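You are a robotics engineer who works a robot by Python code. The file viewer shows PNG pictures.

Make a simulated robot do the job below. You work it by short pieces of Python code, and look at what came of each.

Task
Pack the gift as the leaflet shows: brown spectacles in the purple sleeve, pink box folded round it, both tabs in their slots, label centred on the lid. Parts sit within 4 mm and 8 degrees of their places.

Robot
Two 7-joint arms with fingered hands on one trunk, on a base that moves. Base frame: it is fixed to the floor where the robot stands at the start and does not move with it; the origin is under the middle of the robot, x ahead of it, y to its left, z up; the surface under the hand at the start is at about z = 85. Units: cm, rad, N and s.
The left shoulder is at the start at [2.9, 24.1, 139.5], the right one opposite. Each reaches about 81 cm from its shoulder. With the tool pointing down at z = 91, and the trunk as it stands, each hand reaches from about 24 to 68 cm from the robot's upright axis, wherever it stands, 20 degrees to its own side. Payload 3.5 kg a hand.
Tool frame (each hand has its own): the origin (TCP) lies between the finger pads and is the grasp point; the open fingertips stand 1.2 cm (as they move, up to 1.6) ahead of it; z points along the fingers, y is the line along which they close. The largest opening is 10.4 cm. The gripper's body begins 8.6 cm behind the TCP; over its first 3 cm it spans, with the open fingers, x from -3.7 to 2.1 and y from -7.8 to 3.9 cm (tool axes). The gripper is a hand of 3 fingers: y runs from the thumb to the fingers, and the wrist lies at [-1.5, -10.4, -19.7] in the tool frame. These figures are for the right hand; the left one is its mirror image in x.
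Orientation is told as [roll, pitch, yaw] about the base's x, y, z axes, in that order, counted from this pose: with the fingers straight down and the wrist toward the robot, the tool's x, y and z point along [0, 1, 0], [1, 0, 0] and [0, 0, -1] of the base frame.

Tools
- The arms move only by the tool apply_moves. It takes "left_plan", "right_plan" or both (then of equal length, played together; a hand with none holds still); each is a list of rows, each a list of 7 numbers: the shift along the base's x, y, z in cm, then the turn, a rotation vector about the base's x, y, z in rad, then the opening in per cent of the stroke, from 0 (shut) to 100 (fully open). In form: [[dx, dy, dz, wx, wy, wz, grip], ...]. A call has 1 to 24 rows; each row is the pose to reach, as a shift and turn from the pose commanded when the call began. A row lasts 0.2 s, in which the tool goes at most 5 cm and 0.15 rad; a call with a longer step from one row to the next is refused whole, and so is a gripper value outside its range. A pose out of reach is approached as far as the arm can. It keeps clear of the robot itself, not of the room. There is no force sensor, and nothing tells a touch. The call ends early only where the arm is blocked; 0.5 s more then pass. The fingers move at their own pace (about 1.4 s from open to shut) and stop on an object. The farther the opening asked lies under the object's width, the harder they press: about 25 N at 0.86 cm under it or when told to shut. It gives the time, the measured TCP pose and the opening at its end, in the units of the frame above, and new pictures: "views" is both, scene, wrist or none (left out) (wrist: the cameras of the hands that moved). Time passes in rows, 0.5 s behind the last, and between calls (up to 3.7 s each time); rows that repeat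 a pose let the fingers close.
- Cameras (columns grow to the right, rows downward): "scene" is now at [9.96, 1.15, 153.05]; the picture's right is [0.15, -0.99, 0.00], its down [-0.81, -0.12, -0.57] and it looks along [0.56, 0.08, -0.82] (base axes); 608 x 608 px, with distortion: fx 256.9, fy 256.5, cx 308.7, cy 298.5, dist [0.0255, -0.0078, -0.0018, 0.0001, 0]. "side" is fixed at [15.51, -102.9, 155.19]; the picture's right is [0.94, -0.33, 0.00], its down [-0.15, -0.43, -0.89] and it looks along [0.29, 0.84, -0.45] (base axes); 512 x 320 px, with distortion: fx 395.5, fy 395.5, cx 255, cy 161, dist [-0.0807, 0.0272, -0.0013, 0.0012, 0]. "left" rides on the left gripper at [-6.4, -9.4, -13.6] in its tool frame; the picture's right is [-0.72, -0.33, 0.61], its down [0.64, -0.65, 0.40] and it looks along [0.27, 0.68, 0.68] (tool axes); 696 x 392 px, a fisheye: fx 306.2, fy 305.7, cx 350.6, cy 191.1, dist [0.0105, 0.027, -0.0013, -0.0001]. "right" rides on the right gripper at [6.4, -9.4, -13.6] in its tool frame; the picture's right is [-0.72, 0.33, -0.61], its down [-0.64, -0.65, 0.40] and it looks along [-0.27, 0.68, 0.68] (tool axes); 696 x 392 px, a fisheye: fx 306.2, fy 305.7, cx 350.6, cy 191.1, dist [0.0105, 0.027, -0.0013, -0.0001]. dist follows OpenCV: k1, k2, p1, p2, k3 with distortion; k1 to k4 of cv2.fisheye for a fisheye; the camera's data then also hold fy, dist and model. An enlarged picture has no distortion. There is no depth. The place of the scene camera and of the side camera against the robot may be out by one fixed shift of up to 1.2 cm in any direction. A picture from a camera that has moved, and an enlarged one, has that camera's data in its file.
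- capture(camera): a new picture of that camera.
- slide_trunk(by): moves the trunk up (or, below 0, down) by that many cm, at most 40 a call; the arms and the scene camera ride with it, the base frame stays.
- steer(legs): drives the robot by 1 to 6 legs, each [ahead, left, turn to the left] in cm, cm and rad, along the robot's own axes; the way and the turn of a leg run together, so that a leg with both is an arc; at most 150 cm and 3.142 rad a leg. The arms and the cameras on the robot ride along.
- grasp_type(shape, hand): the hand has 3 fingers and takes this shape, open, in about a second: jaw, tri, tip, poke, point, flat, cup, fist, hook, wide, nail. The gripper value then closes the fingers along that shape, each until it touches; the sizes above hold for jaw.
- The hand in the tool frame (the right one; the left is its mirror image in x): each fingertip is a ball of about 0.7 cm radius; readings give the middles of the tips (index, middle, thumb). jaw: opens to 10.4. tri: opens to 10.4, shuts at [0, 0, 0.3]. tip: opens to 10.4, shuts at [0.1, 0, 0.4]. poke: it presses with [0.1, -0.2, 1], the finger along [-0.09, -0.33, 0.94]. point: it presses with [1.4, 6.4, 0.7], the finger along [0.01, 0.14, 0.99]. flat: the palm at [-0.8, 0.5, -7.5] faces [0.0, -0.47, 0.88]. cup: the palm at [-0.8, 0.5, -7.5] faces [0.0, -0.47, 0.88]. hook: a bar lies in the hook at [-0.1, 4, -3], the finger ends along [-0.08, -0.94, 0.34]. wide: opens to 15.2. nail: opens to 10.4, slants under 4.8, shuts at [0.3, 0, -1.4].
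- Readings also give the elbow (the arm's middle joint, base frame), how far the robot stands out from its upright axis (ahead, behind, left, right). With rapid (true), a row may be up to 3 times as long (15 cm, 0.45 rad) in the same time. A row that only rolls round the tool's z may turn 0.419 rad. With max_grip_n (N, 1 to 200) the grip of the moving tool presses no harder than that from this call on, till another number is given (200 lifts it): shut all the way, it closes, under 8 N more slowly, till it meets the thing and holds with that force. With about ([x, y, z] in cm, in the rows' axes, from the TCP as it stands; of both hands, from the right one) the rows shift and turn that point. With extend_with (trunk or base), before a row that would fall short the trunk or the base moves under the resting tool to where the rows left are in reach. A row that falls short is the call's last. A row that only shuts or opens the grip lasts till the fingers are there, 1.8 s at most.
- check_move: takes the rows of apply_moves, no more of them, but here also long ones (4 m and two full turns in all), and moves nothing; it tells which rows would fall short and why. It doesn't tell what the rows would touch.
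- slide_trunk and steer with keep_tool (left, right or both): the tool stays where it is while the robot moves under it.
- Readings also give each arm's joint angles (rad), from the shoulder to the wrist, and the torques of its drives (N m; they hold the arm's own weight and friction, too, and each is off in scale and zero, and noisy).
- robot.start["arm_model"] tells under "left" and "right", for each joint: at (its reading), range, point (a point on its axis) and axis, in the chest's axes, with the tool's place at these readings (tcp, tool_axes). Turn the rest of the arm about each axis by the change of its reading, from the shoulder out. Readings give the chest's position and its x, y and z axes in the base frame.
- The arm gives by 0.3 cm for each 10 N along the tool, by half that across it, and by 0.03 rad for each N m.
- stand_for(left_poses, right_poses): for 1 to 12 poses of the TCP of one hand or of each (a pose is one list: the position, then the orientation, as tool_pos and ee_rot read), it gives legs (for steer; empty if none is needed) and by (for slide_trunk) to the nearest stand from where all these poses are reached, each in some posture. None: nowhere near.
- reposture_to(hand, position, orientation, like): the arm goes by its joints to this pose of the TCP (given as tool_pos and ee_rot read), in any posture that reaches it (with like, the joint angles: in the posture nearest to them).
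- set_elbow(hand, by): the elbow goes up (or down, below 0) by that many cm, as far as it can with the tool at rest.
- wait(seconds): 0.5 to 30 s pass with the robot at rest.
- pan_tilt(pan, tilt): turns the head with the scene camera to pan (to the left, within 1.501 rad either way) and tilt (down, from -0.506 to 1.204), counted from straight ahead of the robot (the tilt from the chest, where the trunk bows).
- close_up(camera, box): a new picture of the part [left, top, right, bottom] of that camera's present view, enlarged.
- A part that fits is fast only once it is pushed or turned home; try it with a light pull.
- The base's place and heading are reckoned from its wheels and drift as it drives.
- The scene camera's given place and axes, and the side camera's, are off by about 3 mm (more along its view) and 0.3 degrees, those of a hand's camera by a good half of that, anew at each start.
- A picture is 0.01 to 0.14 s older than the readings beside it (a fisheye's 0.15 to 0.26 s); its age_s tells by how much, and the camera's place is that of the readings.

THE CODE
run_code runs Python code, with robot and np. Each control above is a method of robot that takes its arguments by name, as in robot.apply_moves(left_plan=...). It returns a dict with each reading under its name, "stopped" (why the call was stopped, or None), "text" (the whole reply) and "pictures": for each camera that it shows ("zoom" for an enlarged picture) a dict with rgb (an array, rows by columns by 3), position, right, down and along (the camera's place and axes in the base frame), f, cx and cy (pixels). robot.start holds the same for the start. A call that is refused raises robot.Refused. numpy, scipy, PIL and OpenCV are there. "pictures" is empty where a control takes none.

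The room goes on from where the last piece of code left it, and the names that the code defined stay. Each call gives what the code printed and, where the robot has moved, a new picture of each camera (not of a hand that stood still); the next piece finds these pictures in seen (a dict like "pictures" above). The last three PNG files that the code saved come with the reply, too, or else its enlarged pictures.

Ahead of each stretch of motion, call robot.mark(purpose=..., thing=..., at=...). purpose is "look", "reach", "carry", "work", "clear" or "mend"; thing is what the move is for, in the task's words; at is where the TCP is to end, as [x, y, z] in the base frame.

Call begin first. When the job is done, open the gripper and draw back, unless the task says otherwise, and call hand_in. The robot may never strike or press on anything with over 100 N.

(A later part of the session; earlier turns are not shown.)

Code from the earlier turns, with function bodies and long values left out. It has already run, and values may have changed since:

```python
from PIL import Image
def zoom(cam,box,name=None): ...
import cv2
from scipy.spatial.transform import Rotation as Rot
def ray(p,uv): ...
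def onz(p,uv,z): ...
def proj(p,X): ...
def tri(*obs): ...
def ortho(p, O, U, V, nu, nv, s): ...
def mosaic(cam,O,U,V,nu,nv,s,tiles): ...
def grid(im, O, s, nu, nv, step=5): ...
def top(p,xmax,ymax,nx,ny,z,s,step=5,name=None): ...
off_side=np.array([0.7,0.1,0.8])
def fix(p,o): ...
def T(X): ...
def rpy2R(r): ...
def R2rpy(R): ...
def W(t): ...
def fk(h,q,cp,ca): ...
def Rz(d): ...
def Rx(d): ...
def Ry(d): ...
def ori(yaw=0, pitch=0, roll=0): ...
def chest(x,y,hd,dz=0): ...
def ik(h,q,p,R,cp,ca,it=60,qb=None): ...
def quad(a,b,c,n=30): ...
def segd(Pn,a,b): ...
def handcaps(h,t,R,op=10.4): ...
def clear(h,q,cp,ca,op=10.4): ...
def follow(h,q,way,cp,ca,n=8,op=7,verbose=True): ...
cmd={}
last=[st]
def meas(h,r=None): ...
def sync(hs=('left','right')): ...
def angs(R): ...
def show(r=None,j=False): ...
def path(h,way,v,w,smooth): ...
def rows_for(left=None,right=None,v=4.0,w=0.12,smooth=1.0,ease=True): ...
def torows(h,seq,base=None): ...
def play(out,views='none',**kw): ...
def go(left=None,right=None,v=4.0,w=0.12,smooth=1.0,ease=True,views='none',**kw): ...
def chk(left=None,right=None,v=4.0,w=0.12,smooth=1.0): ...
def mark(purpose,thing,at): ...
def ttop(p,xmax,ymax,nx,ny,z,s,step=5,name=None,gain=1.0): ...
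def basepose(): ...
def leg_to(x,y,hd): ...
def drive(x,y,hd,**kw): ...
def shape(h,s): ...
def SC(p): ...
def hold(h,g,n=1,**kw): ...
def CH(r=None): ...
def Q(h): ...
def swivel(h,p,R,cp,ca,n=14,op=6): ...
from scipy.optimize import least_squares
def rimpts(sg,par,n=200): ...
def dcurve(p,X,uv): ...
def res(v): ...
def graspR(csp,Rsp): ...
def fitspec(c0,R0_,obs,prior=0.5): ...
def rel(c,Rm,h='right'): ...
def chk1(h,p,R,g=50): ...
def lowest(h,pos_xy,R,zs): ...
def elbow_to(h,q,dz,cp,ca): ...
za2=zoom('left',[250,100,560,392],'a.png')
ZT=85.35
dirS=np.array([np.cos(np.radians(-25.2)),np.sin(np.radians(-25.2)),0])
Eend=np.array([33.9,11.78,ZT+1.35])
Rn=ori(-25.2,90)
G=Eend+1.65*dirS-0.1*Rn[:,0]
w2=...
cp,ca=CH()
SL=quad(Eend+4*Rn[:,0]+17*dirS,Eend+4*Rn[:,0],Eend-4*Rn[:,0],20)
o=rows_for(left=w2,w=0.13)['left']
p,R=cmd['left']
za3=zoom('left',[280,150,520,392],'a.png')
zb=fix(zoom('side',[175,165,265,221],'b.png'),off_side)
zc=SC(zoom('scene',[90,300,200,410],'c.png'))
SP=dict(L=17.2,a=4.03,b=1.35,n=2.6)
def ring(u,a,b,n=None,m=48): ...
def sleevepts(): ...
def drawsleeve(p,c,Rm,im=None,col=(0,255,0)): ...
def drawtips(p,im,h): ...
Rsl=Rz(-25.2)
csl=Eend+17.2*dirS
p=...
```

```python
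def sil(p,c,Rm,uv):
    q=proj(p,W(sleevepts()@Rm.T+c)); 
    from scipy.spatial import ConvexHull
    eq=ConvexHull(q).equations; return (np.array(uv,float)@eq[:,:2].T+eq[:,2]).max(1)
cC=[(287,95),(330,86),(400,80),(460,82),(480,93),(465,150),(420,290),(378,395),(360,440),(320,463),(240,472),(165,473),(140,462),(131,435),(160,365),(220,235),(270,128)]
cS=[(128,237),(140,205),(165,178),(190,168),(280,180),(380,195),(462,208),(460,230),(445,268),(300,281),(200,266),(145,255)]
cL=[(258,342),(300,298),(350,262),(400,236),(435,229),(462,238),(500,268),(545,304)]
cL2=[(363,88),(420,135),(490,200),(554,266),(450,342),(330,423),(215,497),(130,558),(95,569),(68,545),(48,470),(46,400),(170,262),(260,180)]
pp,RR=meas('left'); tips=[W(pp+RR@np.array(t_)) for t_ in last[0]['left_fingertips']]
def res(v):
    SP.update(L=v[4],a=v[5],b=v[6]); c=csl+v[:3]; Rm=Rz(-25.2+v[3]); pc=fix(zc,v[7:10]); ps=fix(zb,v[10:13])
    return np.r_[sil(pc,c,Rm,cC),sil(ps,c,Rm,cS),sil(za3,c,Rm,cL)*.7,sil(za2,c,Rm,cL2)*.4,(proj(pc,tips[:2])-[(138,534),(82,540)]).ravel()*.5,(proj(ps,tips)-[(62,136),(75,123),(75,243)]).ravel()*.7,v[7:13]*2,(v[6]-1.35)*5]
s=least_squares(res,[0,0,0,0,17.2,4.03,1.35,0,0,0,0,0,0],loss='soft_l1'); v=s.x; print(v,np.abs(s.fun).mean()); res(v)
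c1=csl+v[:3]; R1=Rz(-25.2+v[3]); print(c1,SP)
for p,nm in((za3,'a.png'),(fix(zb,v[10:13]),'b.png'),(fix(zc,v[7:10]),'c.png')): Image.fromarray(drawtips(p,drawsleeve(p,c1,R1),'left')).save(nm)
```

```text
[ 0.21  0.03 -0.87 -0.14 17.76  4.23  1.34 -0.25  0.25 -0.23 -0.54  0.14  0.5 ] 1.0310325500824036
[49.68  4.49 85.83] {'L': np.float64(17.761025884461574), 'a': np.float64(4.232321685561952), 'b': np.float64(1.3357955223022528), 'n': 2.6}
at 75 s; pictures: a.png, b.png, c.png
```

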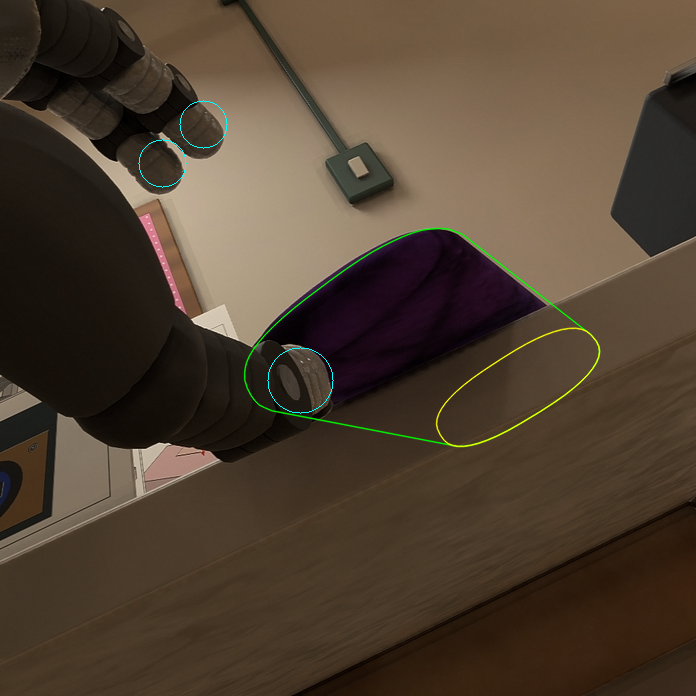

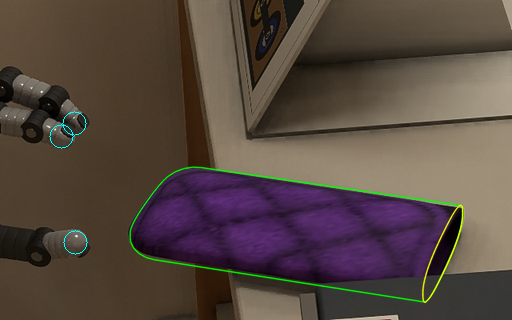

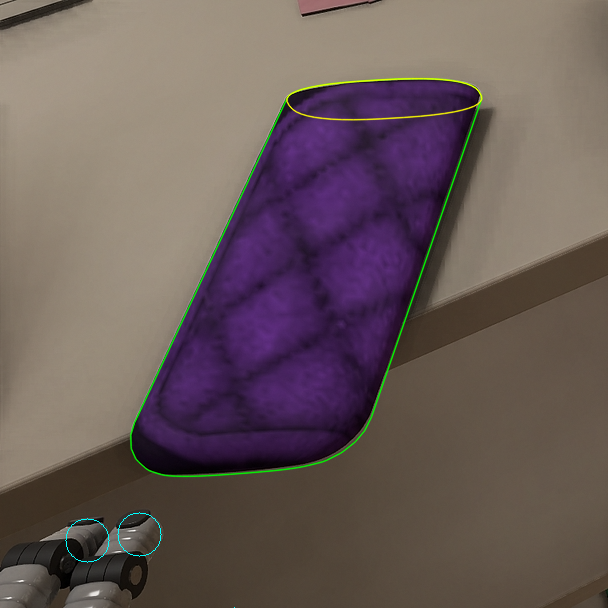

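```python
Eend=np.array([33.7,12.0,86.2]); G=Eend+1.6*dirS-0.1*Rn[:,0]
mark('mend','purple sleeve',G)
go(left=[(G,Rn,52)],v=2); show(j=True)
za3=zoom('left',[260,130,500,392],'a.png'); zb=fix(zoom('side',[180,180,240,218],'b.png'),off_side); zc=SC(zoom('scene',[95,345,165,415],'c.png'))
```

```text
t 77.0 stopped None base [-19.31   1.82] -30.2 chest z 120.62
  left [35.1  11.25 86.09] [-152.57   89.9   127.43] w 5.4 err [-0.    0.02 -0.11] 0.002 elb [ 5.17 35.26 95.87]
  right [  4.79 -41.46 102.1 ] [-30.08  -0.29   0.29] w 7.23 err [0.01 0.   0.04] 0.000 elb [-25.89 -50.27 107.9 ]
t 77.0 stopped None base [-19.31   1.82] -30.2 chest z 120.62
  left [35.1  11.25 86.09] [-152.57   89.9   127.43] w 5.4 err [-0.    0.02 -0.11] 0.002 elb [ 5.17 35.26 95.87]
     q [-0.07  0.68 -0.6   1.36 -2.19 -1.44  2.78] tq [ 3.21  5.62  2.82  2.94 -0.25 -0.66  0.07] tips [[-0.59, 3.42, 0.38], [1.08, 3.41, 0.38], [-0.03, -3.51, 0.21]]
  right [  4.79 -41.46 102.1 ] [-30.08  -0.29   0.29] w 7.23 err [0.01 0.   0.04] 0.000 elb [-25.89 -50.27 107.9 ]
     q [ 0.83  0.96 -0.5   2.44  0.87 -1.79  0.96] tq [ 7.74  4.65  4.59  0.95 -0.41  0.39  0.  ] tips [[0.64, 4.33, 0.39], [-1.13, 4.3, 0.41], [0.0, -4.4, 0.27]]
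at 77 s; pictures: scene, left, side, a.png, b.png, c.png
```

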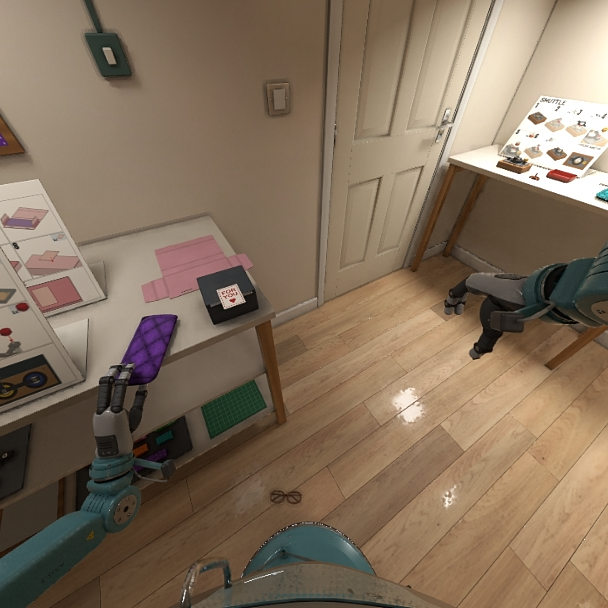

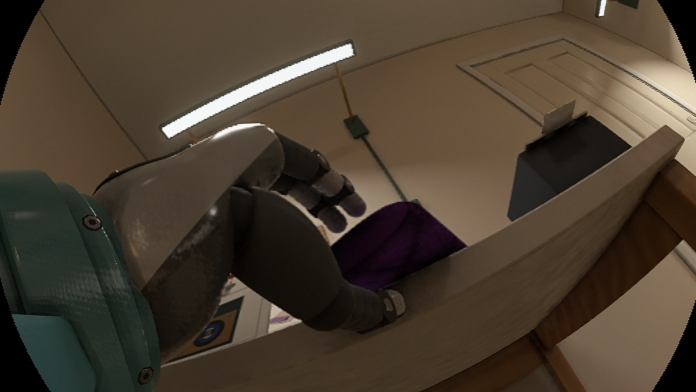

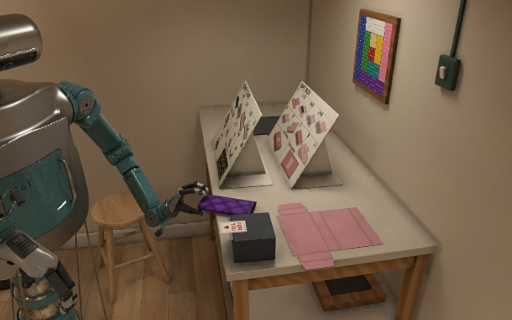

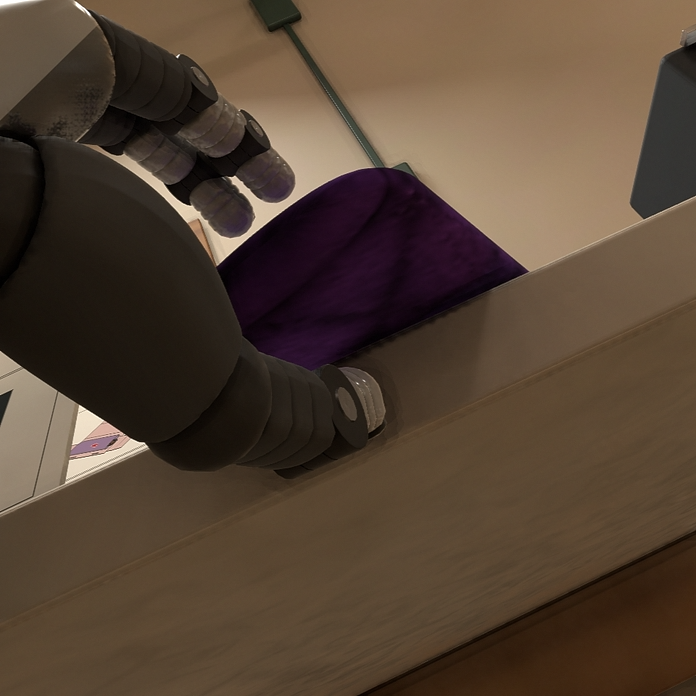

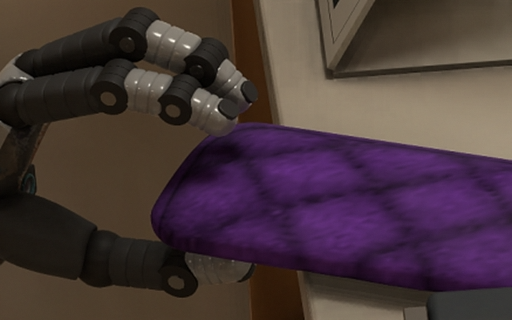

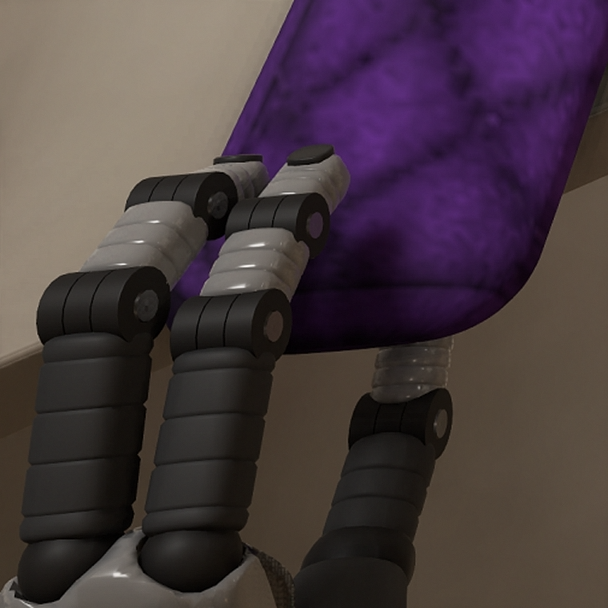

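```python
p,R=cmd['left']; p=p+[0,0,0.2]
play({'left':[(p,R,45),(p,R,0),(p,R,0)]},max_grip_n=22); show(j=True)
zb0=fix(zoom('side',[180,175,270,231],'a.png'),off_side)
go(left=[(p+[0,0,3.5],R,0)],v=1.2); show(j=True)
zb=fix(zoom('side',[180,170,270,226],'b.png'),off_side); za4=zoom('left',[280,130,520,370],'c.png'); zc=SC(zoom('scene',[90,290,200,400]))
```

```text
t 79.2 stopped None base [-19.31   1.82] -30.2 chest z 120.62
  left [35.11 11.28 86.5 ] [178.37  89.95 156.36] w 1.81 err [0.   0.05 0.1 ] 0.002 elb [ 5.17 35.57 96.25]
     q [-0.08  0.69 -0.59  1.37 -2.19 -1.44  2.77] tq [ 2.52  5.48  2.65  2.54 -0.11 -0.5  -0.01] tips [[-0.67, 1.25, 0.33], [1.13, 1.37, 0.29], [-0.04, -1.86, 0.31]]
  right [  4.78 -41.46 102.09] [-30.08  -0.29   0.29] w 7.23 err [0.   0.   0.03] 0.000 elb [-25.89 -50.27 107.9 ]
     q [ 0.83  0.96 -0.5   2.44  0.87 -1.79  0.96] tq [ 7.98  4.47  4.7   0.92 -0.4   0.34  0.02] tips [[0.64, 4.33, 0.39], [-1.13, 4.3, 0.41], [0.0, -4.4, 0.27]]
t 80.6 stopped None base [-19.31   1.82] -30.2 chest z 120.61
  left [35.13 11.14 89.94] [-89.26  89.95  63.94] w 1.71 err [ 0.02 -0.09  0.04] 0.002 elb [ 5.41 37.82 98.12]
  right [  4.79 -41.46 102.09] [-30.08  -0.29   0.29] w 7.23 err [0.01 0.   0.03] 0.000 elb [-25.89 -50.27 107.9 ]
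t 80.6 stopped None base [-19.31   1.82] -30.2 chest z 120.61
  left [35.13 11.14 89.94] [-89.26  89.95  63.94] w 1.71 err [ 0.02 -0.09  0.04] 0.002 elb [ 5.41 37.82 98.12]
     q [-0.14  0.77 -0.56  1.55 -2.13 -1.38  2.69] tq [ 2.    6.76  3.61  3.71 -0.28 -0.7   0.01] tips [[-0.55, 1.26, 0.44], [1.13, 1.37, 0.29], [-0.04, -1.86, 0.31]]
  right [  4.79 -41.46 102.09] [-30.08  -0.29   0.29] w 7.23 err [0.01 0.   0.03] 0.000 elb [-25.89 -50.27 107.9 ]
     q [ 0.83  0.96 -0.5   2.44  0.87 -1.79  0.96] tq [ 7.88  4.51  4.45  0.93 -0.42  0.37  0.  ] tips [[0.64, 4.33, 0.39], [-1.13, 4.3, 0.41], [0.0, -4.4, 0.27]]
at 81 s; pictures: scene, left, side, a.png, b.png, c.png
```

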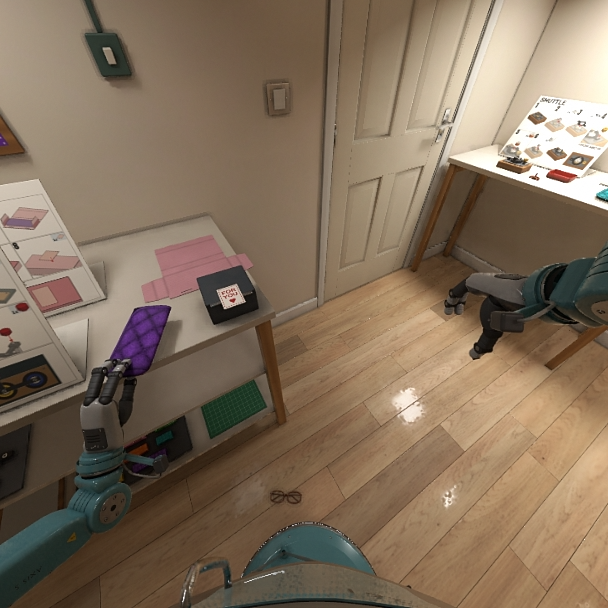

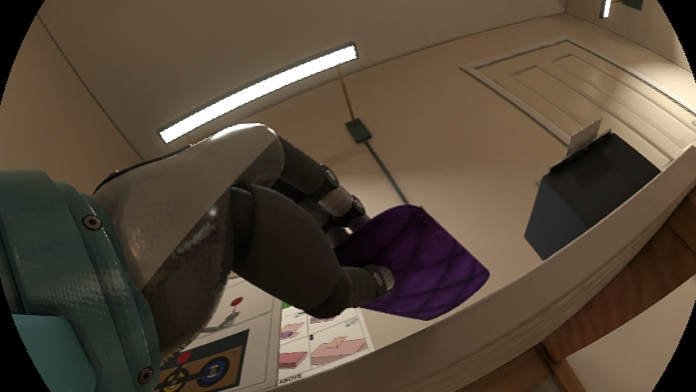

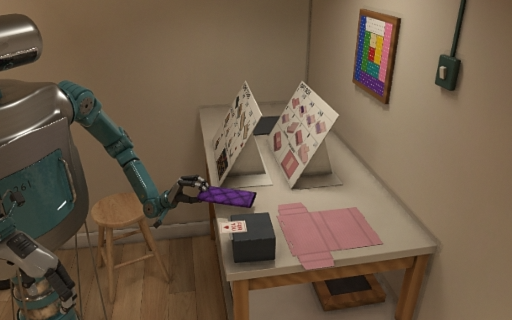

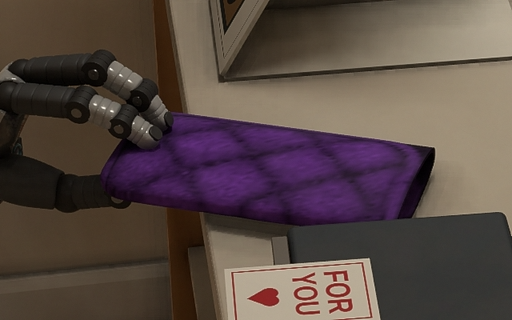

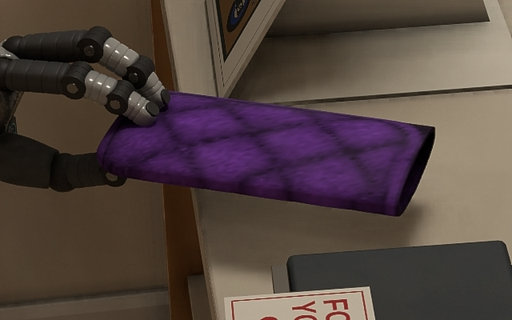

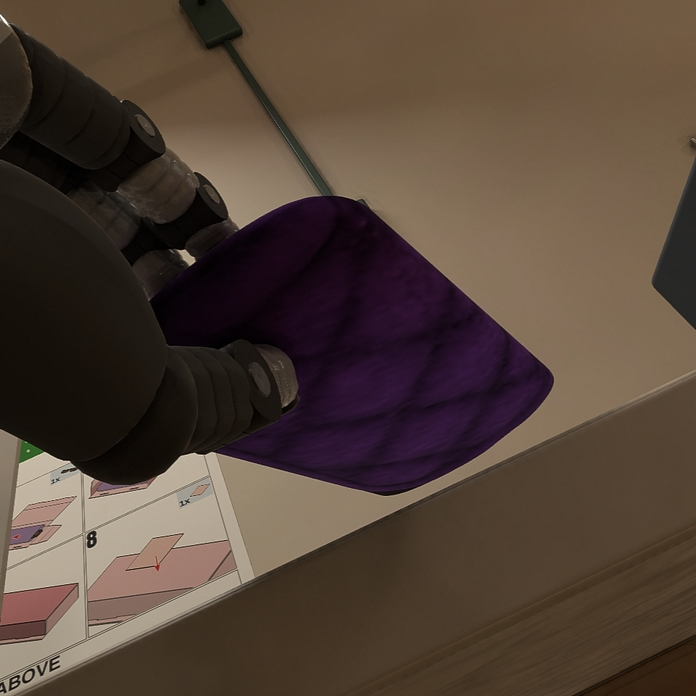

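```python
zm=fix(zoom('side',[228,180,272,215]),off_side)
Image.fromarray(np.clip(zm['rgb']*2.2,0,255).astype(np.uint8)).resize((1280,800),Image.BICUBIC).save('a.png')
Image.fromarray(zc['rgb']).save('b.png')
def purple(p):
    a=p['rgb'].astype(float)+3; a=cv2.GaussianBlur(a,(0,0),0.8); return (a[...,2]>a[...,1]*1.25)
def pcontour(p,step=12):
    m=cv2.morphologyEx(purple(p).astype(np.uint8),cv2.MORPH_CLOSE,np.ones((5,5),np.uint8)); c=max(cv2.findContours(m,cv2.RETR_EXTERNAL,cv2.CHAIN_APPROX_NONE)[0],key=len)[:,0]; return c[::step].astype(float)
im=za4['rgb'].copy()
for u in pcontour(za4): cv2.circle(im,tuple(u.astype(int)),2,(0,255,0),-1)
Image.fromarray(im).save('c.png')
```

```text
at 81 s; pictures: a.png, b.png, c.png
```

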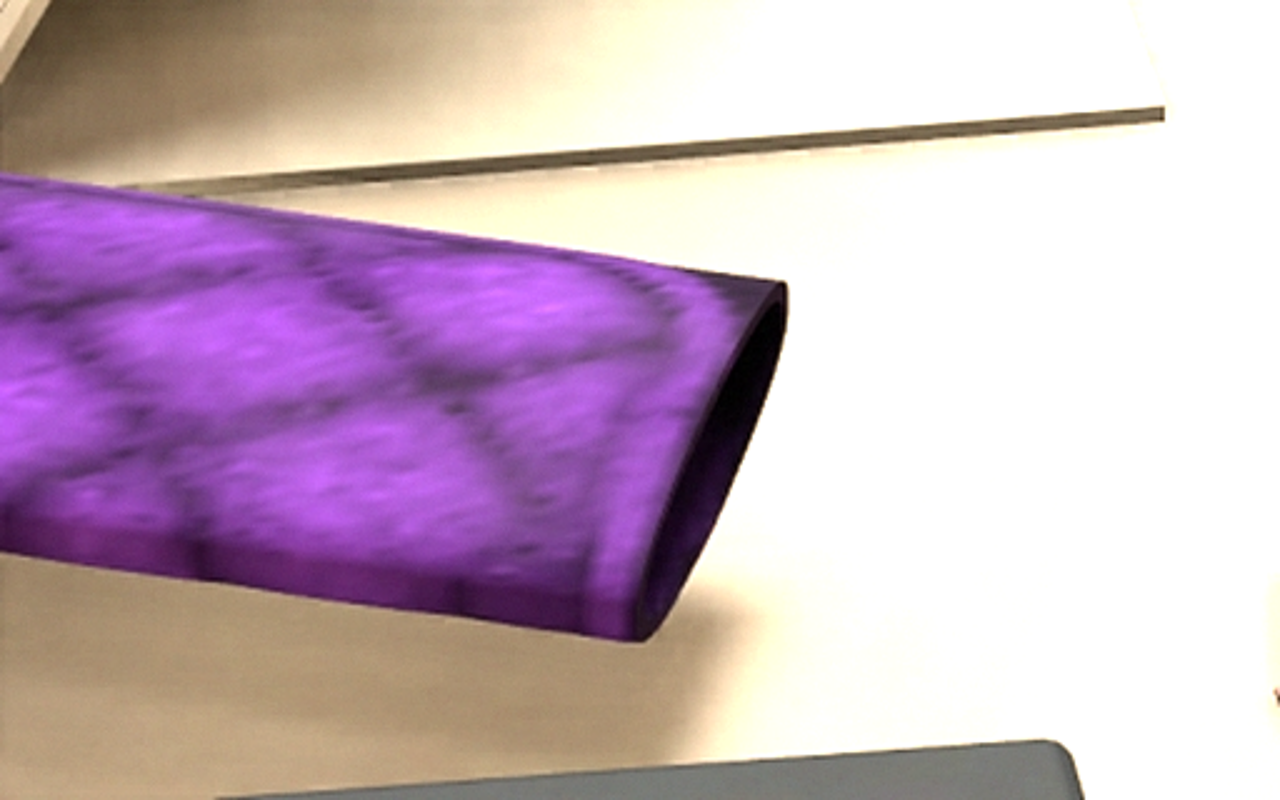

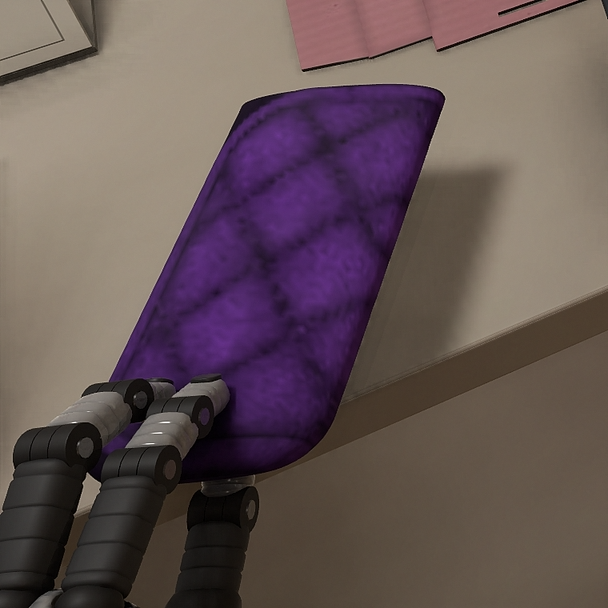

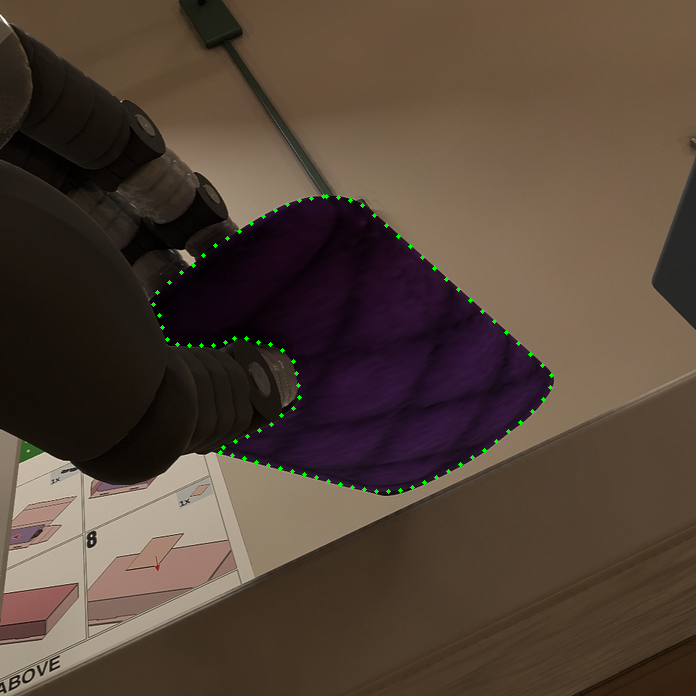

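```python
mo=np.array([(783,283),(788,305),(775,385),(742,482),(692,582),(655,635),(641,638),(637,600),(660,510),(700,410),(745,325)])/2.5
def hullpts(p,excl,step=14):
    c=pcontour(p,step); k=np.ones(len(c),bool)
    for (x0,y0,x1,y1) in excl: k&=~((c[:,0]>=x0)&(c[:,0]<=x1)&(c[:,1]>=y0)&(c[:,1]<=y1))
    return c[k]
cL=hullpts(za4,[(0,300,310,455)]); cC=hullpts(zc,[(0,365,245,608),(230,80,300,140)]); cS=hullpts(zb,[(0,0,180,200),(395,110,512,230)],10)
pp,RR=meas('left'); tips=[W(pp+RR@np.array(t_)) for t_ in last[0]['left_fingertips']]
RS_T=np.array([[0,0,1.],[1,0,0],[0,1,0]]).T   # sleeve axes in the tool frame
def res(v):
    SP.update(L=v[6],a=v[7],b=v[8],n=v[9]); c=pp+RR@v[:3]; Rm=RR@Rot.from_rotvec(v[3:6]).as_matrix()@RS_T
    pc=fix(zc,v[10:13]); ps=fix(zb,v[13:16]); pm=fix(zm,v[13:16])
    return np.r_[sil(pc,c,Rm,cC),sil(ps,c,Rm,cS),sil(za4,c,Rm,cL)*.7,dcurve(pm,ring(0,v[7],v[8],m=120)@Rm.T+c,mo)*2,(v[10:13]-[-.25,.25,-.23])*10,(v[13:16]-[-.54,.14,.5])*10,(v[9]-2.6)*1]
s=least_squares(res,[0.1,-0.28,16,0,0,0,17.6,4.2,1.2,2.6,-.25,.25,-.23,-.54,.14,.5],loss='soft_l1'); v=s.x; print(v,np.degrees(v[3:6]),np.abs(s.fun).mean()); res(v)
inh=(v[:3].copy(),Rot.from_rotvec(v[3:6]).as_matrix()@RS_T)
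c1=pp+RR@inh[0]; R1=RR@inh[1]
for p,nm in((za4,'a.png'),(fix(zm,v[13:16]),'b.png'),(fix(zc,v[10:13]),'c.png')): Image.fromarray(drawtips(p,drawsleeve(p,c1,R1),'left')).save(nm)
```

```text
code61:5: RuntimeWarning: divide by zero encountered in power
  return np.stack([np.full(m,u),a*np.sign(np.cos(t))*abs(np.cos(t))**(2/n),b*np.sign(np.sin(t))*abs(np.sin(t))**(2/n)],1)
code61:5: RuntimeWarning: invalid value encountered in multiply
  return np.stack([np.full(m,u),a*np.sign(np.cos(t))*abs(np.cos(t))**(2/n),b*np.sign(np.sin(t))*abs(np.sin(t))**(2/n)],1)
Traceback (most recent call last):
  File "code66", line 14, in <module>
    s=least_squares(res,[0.1,-0.28,16,0,0,0,17.6,4.2,1.2,2.6,-.25,.25,-.23,-.54,.14,.5],loss='soft_l1'); v=s.x; print(v,np.degrees(v[3:6]),np.abs(s.fun).mean()); res(v)
  File "code66", line 13, in res
    return np.r_[sil(pc,c,Rm,cC),sil(ps,c,Rm,cS),sil(za4,c,Rm,cL)*.7,dcurve(pm,ring(0,v[7],v[8],m=120)@Rm.T+c,mo)*2,(v[10:13]-[-.25,.25,-.23])*10,(v[13:16]-[-.54,.14,.5])*10,(v[9]-2.6)*1]
                 ~~~^^^^^^^^^^^^
  File "code62", line 5, in sil
    eq=ConvexHull(q).equations; return (np.array(uv,float)@eq[:,:2].T+eq[:,2]).max(1)
       ~~~~~~~~~~^^^
ValueError: Points cannot contain NaN
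at 81 s; pictures: none, as the robot has not moved
```

```python
x0=np.array([0.1,-0.28,16,0,0,0,17.6,4.2,1.2,2.6,-.25,.25,-.23,-.54,.14,.5]); dx=np.array([2,2,2,.3,.3,.3,1.5,.6,.6,.9,1,1,1,1,1,1])
s=least_squares(res,x0+1e-3,bounds=(x0-dx,x0+dx),x_scale=dx,loss='soft_l1'); v=s.x; print(v,np.degrees(v[3:6]),np.abs(s.fun).mean()); res(v)
inh=(v[:3].copy(),Rot.from_rotvec(v[3:6]).as_matrix()@RS_T)
c1=pp+RR@inh[0]; R1=RR@inh[1]
for p,nm in((za4,'a.png'),(fix(zm,v[13:16]),'b.png'),(fix(zc,v[10:13]),'c.png')): Image.fromarray(drawtips(p,drawsleeve(p,c1,R1),'left')).save(nm)
```

```text
[ 0.71 -0.33 16.01  0.    0.02 -0.   17.55  4.23  1.17  2.28  0.15  0.34 -0.16 -0.53  0.22  0.93] [ 0.08  1.36 -0.11] 0.650271699138684
at 81 s; pictures: a.png, b.png, c.png
```

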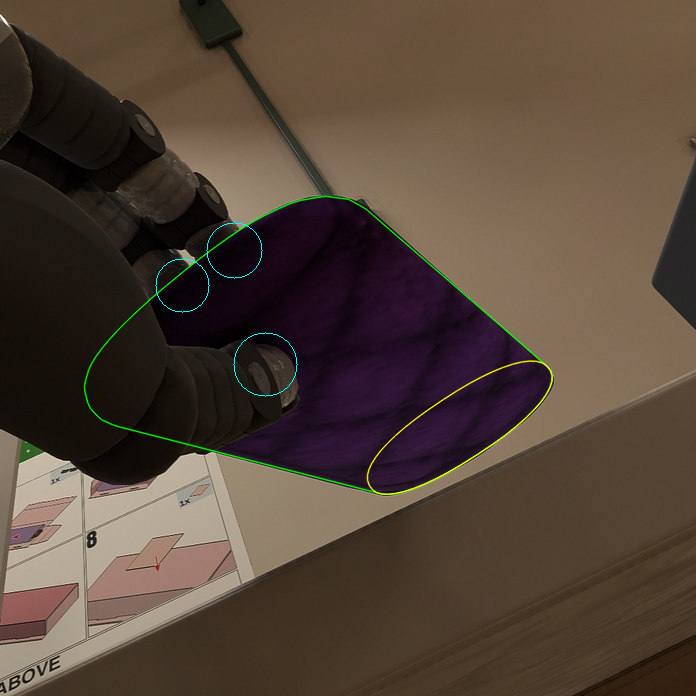

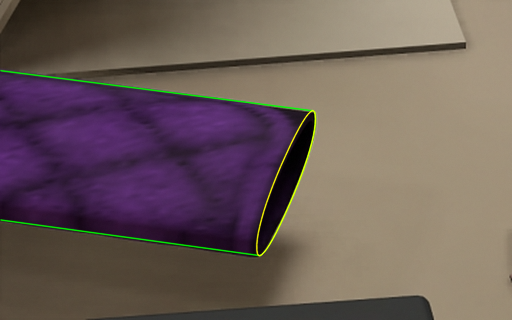

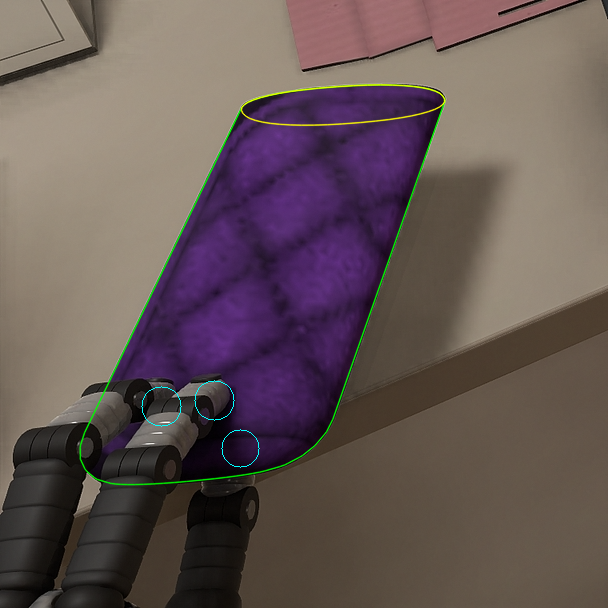

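```python
def scoopR(f,theta): return ori(f+180,-(90-theta))
cp,ca=CH(); p0,R0_=cmd['left']
hang=np.array([10,8,62.])
for sg in(1,-1):
    print(sg)
    way=[(p0+[0,0,3],R0_@Rz(sg*60)),(p0+[0,0,3],R0_@Rz(sg*120)),(p0+[0,0,3],R0_@Rz(sg*179.9)),([18,14,84],scoopR(-28,15)),([12,10,70],scoopR(-33,50)),(hang,scoopR(-33,65))]
    chk(left=[(a,b,0) for a,b in way],w=0.13)
    follow('left',Q('left'),way,cp,ca,op=2)
```

```text
1
38 rows: left hand would fall short: row 17, 18, 19, 20, 21, 22, 23, 24 (row 17: joint 4 at its end (1 is at the shoulder); short by 2.9 cm and 0.052 rad; another posture of the arm reaches the last pose; with extend_with the robot looks for a place from which the rows are in reach)
left fingertips at the last pose, as now bent (base frame): [[10.8, 7.4, 61.1], [9.5, 6.3, 61.2], [12.5, 5.1, 62.5]]
   left [35.11 11.23 92.9 ] [-0.36  1.21 -0.41  1.83 -2.25 -1.03  1.98] err 0.00 elb [  9.73  44.48 108.75] clr 3.7 ('ttip', 'table')
   left [35.11 11.23 92.9 ] [-0.62  1.85 -0.37  2.19 -1.47 -0.82  0.71] err 0.00 elb [ 19.22  40.68 123.87] clr 6.7 ('ttip', 'table')
   left [35.11 11.23 92.9 ] [-0.95  2.32 -0.07  2.46 -0.34 -1.26 -0.57] err 0.00 elb [ 26.37  28.26 127.61] clr 5.7 ('ftip', 'table')
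   left [18. 14. 84.] [-1.15  2.31  0.04  2.51 -0.58 -1.99 -0.78] err 42.74 elb [ 27.31  27.7  123.49] clr 6.0 ('ftip', 'table')
   left [12. 10. 70.] [-1.15  2.57  0.3   2.44  0.18 -1.08 -0.63] err 41.88 elb [ 28.41  19.62 125.13] clr 7.5 ('ftip', 'table')
   left [10.  8. 62.] [-1.15  2.57  0.38  2.19  0.49 -0.71 -0.81] err 41.31 elb [ 28.4   19.41 125.24] clr 5.8 ('ttip', 'table')
-1
38 rows: left hand would fall short: row 6, 7, 8, 9, 10, 11, 12, 13, 14, 15, 17, 18, 19, 20, 21, 22, 23, 24 (row 6: joint 7 at its end (1 is at the shoulder); short by 0.1 cm and 0.07 rad; another posture of the arm reaches the last pose; with extend_with the robot looks for a place from which the rows are in reach)
left fingertips at the last pose, as now bent (base frame): [[10.8, 7.4, 61.1], [9.5, 6.3, 61.2], [12.5, 5.1, 62.5]]
   left [35.11 11.23 92.9 ] [-0.18  0.63 -0.51  1.93 -1.58 -1.39  3.  ] err 0.56 elb [ 2.31 35.94 95.63] clr 3.8 ('ttip', 'table')
   left [35.11 11.23 92.9 ] [-0.33 -0.14  0.09  2.31 -0.82 -0.76  2.75] err 1.90 elb [-12.62  20.85  92.25] clr 6.0 ('ftip', 'table')
   left [35.11 11.23 92.9 ] [-0.18 -0.12  0.45  2.46  0.33 -1.26  2.82] err 0.00 elb [-8.39 20.06 90.88] clr 5.6 ('ftip', 'table')
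   left [18. 14. 84.] [-0.87 -0.21  0.26  2.51  0.32 -0.94  2.8 ] err 5.20 elb [-24.55  25.9  102.  ] clr 6.0 ('ftip', 'table')
   left [12. 10. 70.] [-0.54 -0.27  0.08  2.23 -0.15 -1.48  2.86] err 3.25 elb [-19.09  19.9   95.71] clr 20.4 ('ttip', 'table')
   left [10.  8. 62.] [-0.32 -0.31  0.1   1.83 -0.29 -1.55  2.93] err 0.00 elb [-14.51  16.04  93.14] clr 20.6 ('cam', 'table')
at 81 s; pictures: scene, side
```

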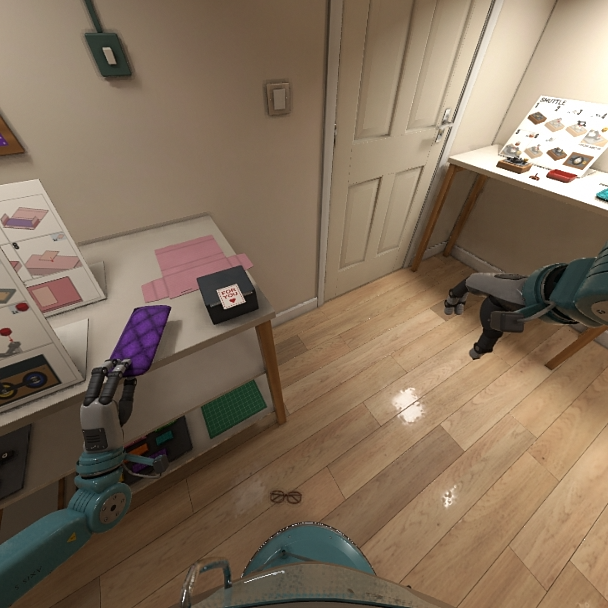

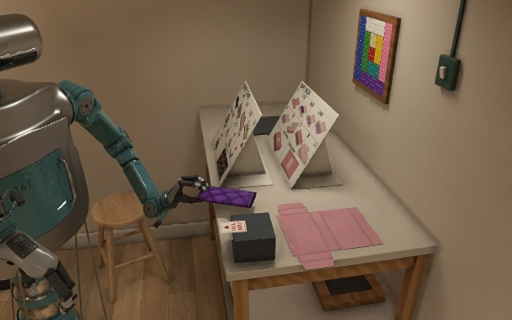

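```python
x,y,hd=basepose()
hang=np.array([x,y,60.])+Rz(hd)@np.array([27,33,0])
way=[([26,14,90],ori(-25,85)),([17,17,84],ori(-20,60)),([17,18,72],ori(-10,25)),(hang,ori(hd+30,-12))]
print(hang); c=chk(left=[(a,b,0) for a,b in way],w=0.12)
follow('left',Q('left'),way,cp,ca,op=2)
o=rows_for(left=[(a,b,0) for a,b in way],w=0.12)['left']
print(np.array([p_+R_@inh[0] for p_,R_,g in o])[::2])
```

```text
[20.63 16.73 60.  ]
19 rows: every row is in reach
left fingertips at the last pose, as now bent (base frame): [[24.1, 12.5, 59.4], [24.5, 14.1, 59.4], [21.1, 13.6, 60.1]]
   left [26. 14. 90.] [-0.45  0.85 -0.55  1.8  -2.14 -1.48  2.54] err 0.00 elb [  1.21  42.33 101.4 ] clr 4.3 ('ttip', 'table')
   left [17. 17. 84.] [-0.76  0.86 -0.61  2.   -1.96 -1.4   2.34] err 0.00 elb [ -3.18  45.1  105.32] clr 12.8 ('ttip', 'table')
   left [17. 18. 72.] [-0.68  0.8  -0.54  2.05 -1.24 -1.06  2.01] err 0.00 elb [ -3.51  43.85 103.36] clr 18.8 ('ftip', 'table')
   left [20.63 16.73 60.  ] [-0.17  0.79 -0.62  1.73 -0.06 -0.91  1.47] err 0.00 elb [ 4.85 38.51 98.19] clr 15.0 ('palm', 'table')
[[48.58  5.46 89.36]
 [42.43  7.49 87.73]
 [36.46 10.02 82.56]
 [31.29 12.62 75.8 ]
 [28.31 14.61 68.65]
 [25.71 16.34 61.83]
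 [23.01 17.5  55.77]
 [20.63 17.72 50.61]
 [18.23 17.6  46.32]
 [16.99 17.45 44.4 ]]
at 81 s; pictures: scene, side
```

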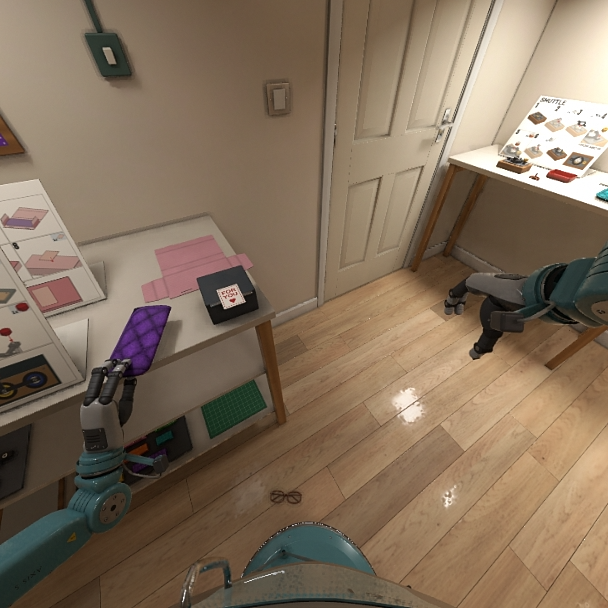

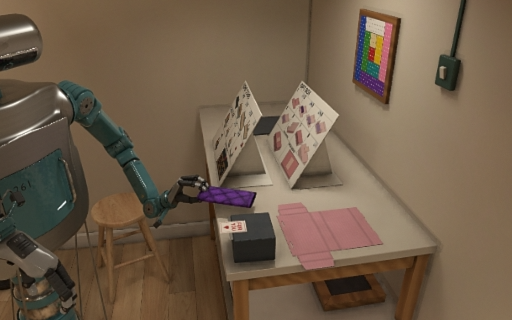

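```python
r=robot.wait(seconds=6); last[0]=r
za5=zoom('left',[280,130,520,370],'a.png')
m4=purple(za4); m5=purple(za5)
c4=pcontour(za4,1); c5=pcontour(za5,1)
print(c4.min(0),c4.max(0),c5.min(0),c5.max(0),m4.sum(),m5.sum()); show(j=True)
```

```text
[151. 196.] [552. 492.] [151. 197.] [557. 491.] 67999 68540
t 86.6 stopped None base [-19.31   1.82] -30.2 chest z 120.61
  left [35.13 11.15 89.93] [-116.59   89.9    91.44] w 1.71 err [ 0.02 -0.08  0.03] 0.002 elb [ 5.41 37.82 98.12]
     q [-0.14  0.77 -0.56  1.55 -2.13 -1.38  2.69] tq [ 2.53  6.39  3.57  3.3  -0.3  -0.73  0.04] tips [[-0.48, 1.29, 0.48], [1.14, 1.4, 0.37], [-0.04, -1.86, 0.31]]
  right [  4.79 -41.46 102.09] [-30.08  -0.29   0.29] w 7.23 err [0.01 0.   0.03] 0.000 elb [-25.89 -50.27 107.9 ]
     q [ 0.83  0.96 -0.5   2.44  0.87 -1.79  0.96] tq [ 7.91  4.64  4.57  1.   -0.42  0.36  0.02] tips [[0.64, 4.33, 0.39], [-1.13, 4.3, 0.41], [0.0, -4.4, 0.27]]
at 87 s; pictures: scene, left, side, a.png
```

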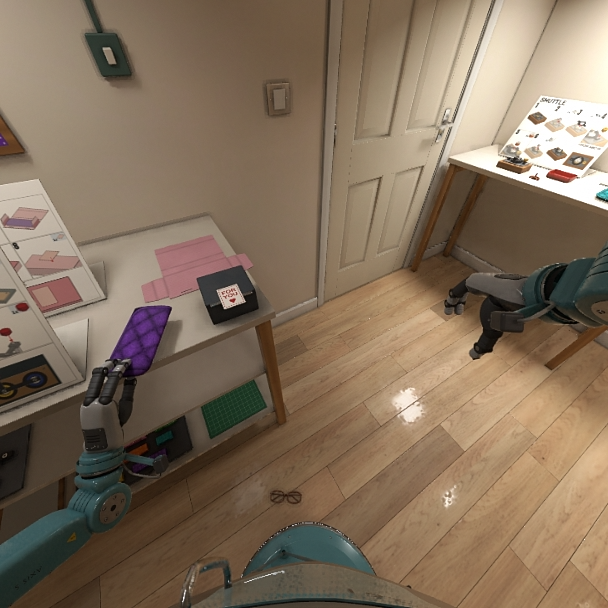

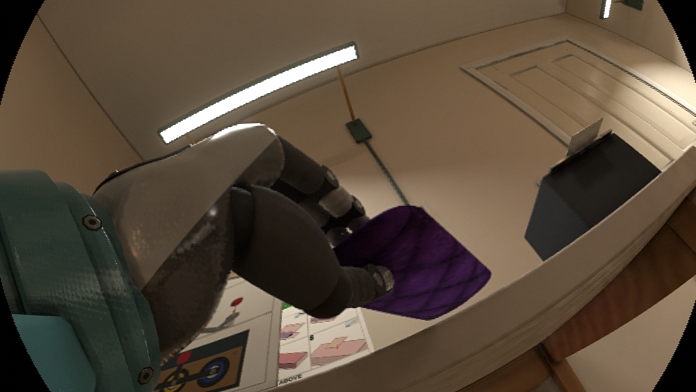

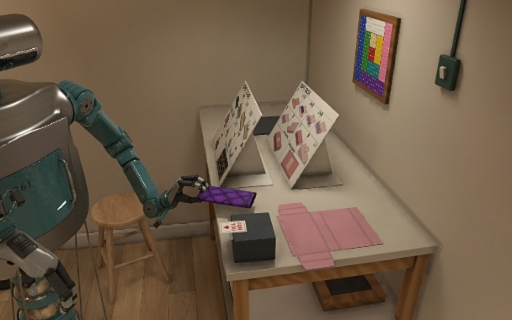

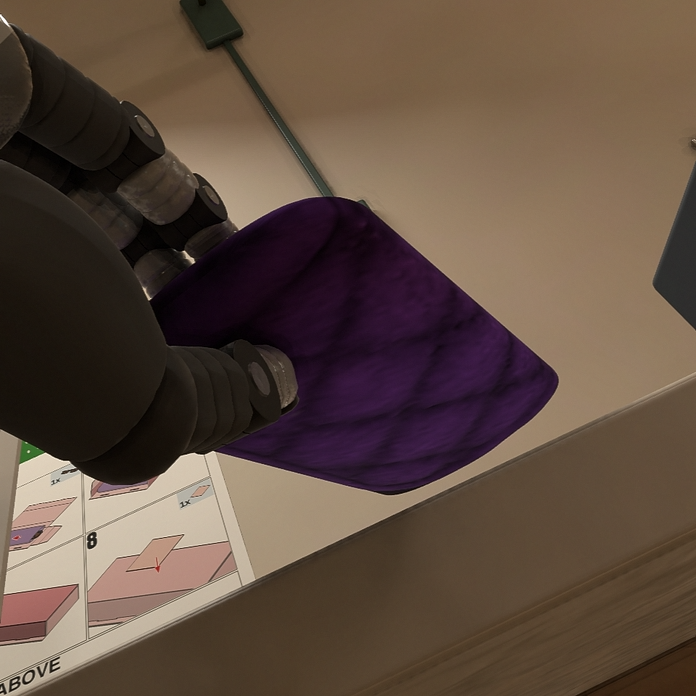

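```python
way=[([23,16,91],ori(-25,90)),([15,18,87],ori(-20,68)),([15,18,74],ori(-10,25)),(hang,ori(hd+30,-12))]
o=rows_for(left=[(a,b,0) for a,b in way],w=0.12)['left']
M=np.array([p_+R_@inh[0] for p_,R_,g in o]); ok=all((m[0]<33.5 or m[2]>88) for m in M); print(M[:8],ok)
c=chk(left=[(a,b,0) for a,b in way],w=0.12)
if ok and 'every row is in reach' in c['text']:
    mark('mend','brown spectacles',hang)
    go(left=[(a,b,0) for a,b in way],w=0.12)
    drive(-22,-8,-65); show(j=True)
    za6=zoom('left',[280,130,520,370],'a.png')
```

```text
[[48.64  5.55 89.69]
 [46.13  6.55 89.9 ]
 [42.61  7.97 90.08]
 [39.31  9.3  89.66]
 [36.43 10.5  88.1 ]
 [33.83 11.62 85.56]
 [31.43 12.68 82.59]
 [29.55 13.6  79.39]] False
21 rows: every row is in reach
left fingertips at the last pose, as now bent (base frame): [[24.1, 12.6, 59.4], [24.4, 14.2, 59.3], [21.1, 13.6, 60.1]]
at 87 s; pictures: scene, side
```

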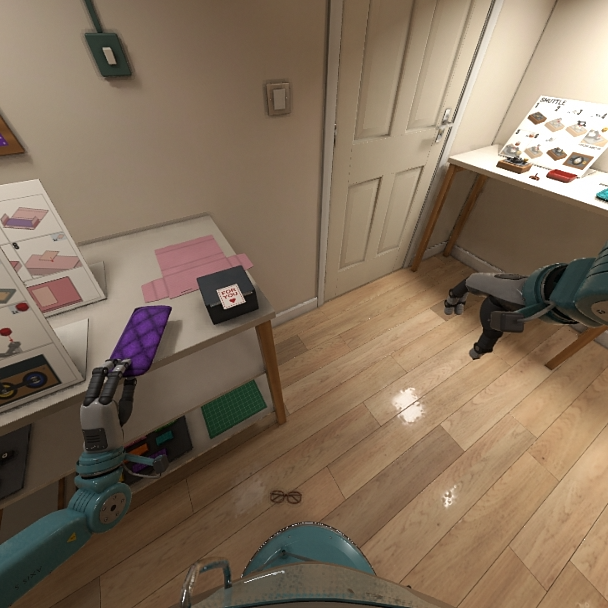

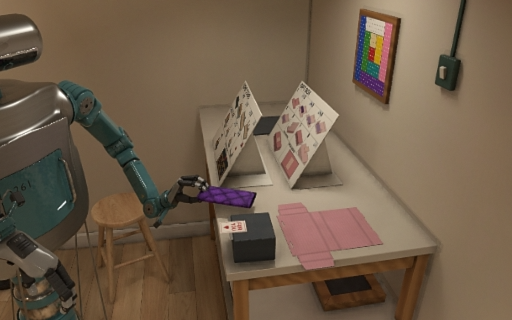

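```python
way=[([21,17,91.5],ori(-25,90)),([14,19,87.5],ori(-20,68)),([15,19,74],ori(-10,25)),(hang,ori(hd+30,-12))]
c=chk(left=[(a,b,0) for a,b in way],w=0.12)
if 'every row is in reach' in c['text']:
    mark('mend','brown spectacles',hang)
    go(left=[(a,b,0) for a,b in way],w=0.12)
    drive(-22,-8,-65); show(j=True)
    za6=zoom('left',[280,130,520,370],'a.png')
```

```text
22 rows: every row is in reach
left fingertips at the last pose, as now bent (base frame): [[24.1, 12.6, 59.4], [24.4, 14.2, 59.3], [21.1, 13.6, 60.1]]
t 91.4 stopped None base [-19.31   1.82] -30.2 chest z 120.61
  left [20.63 16.63 59.98] [ -0.57 -11.92   0.  ] w 1.56 err [-0.   -0.1  -0.02] 0.006 elb [ 4.72 38.34 98.02]
  right [  4.79 -41.46 102.1 ] [-30.08  -0.29   0.29] w 7.23 err [0.01 0.   0.04] 0.000 elb [-25.89 -50.27 107.9 ]
t 93.7 stopped None base [-21.61  -8.47] -63.5 chest z 120.75
  left [ 19.77 -17.88  59.89] [-34.09 -11.86  -0.11] w 1.57 err [0. 0. 0.] 0.000 elb [18.46  9.03 98.02]
  right [-25.65 -57.58 102.03] [-63.59  -0.23   0.29] w 7.23 err [0. 0. 0.] 0.000 elb [-55.78 -48.08 107.94]
t 93.7 stopped None base [-21.61  -8.47] -63.5 chest z 120.75
  left [ 19.77 -17.88  59.89] [-34.09 -11.86  -0.11] w 1.57 err [0. 0. 0.] 0.000 elb [18.46  9.03 98.02]
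     q [-0.18  0.78 -0.61  1.72 -0.07 -0.91  1.46] tq [ 1.37  6.11  2.9   3.51 -0.31  0.17 -0.01] tips [[-0.58, 1.27, 0.39], [1.22, 1.36, 0.45], [-0.07, -1.97, 0.28]]
  right [-25.65 -57.58 102.03] [-63.59  -0.23   0.29] w 7.23 err [0. 0. 0.] 0.000 elb [-55.78 -48.08 107.94]
     q [ 0.83  0.96 -0.5   2.44  0.87 -1.79  0.96] tq [ 8.31  4.03  4.66  0.83 -0.4   0.35  0.  ] tips [[0.64, 4.33, 0.39], [-1.13, 4.3, 0.41], [0.0, -4.4, 0.27]]
at 94 s; pictures: scene, right, left, side, a.png
```

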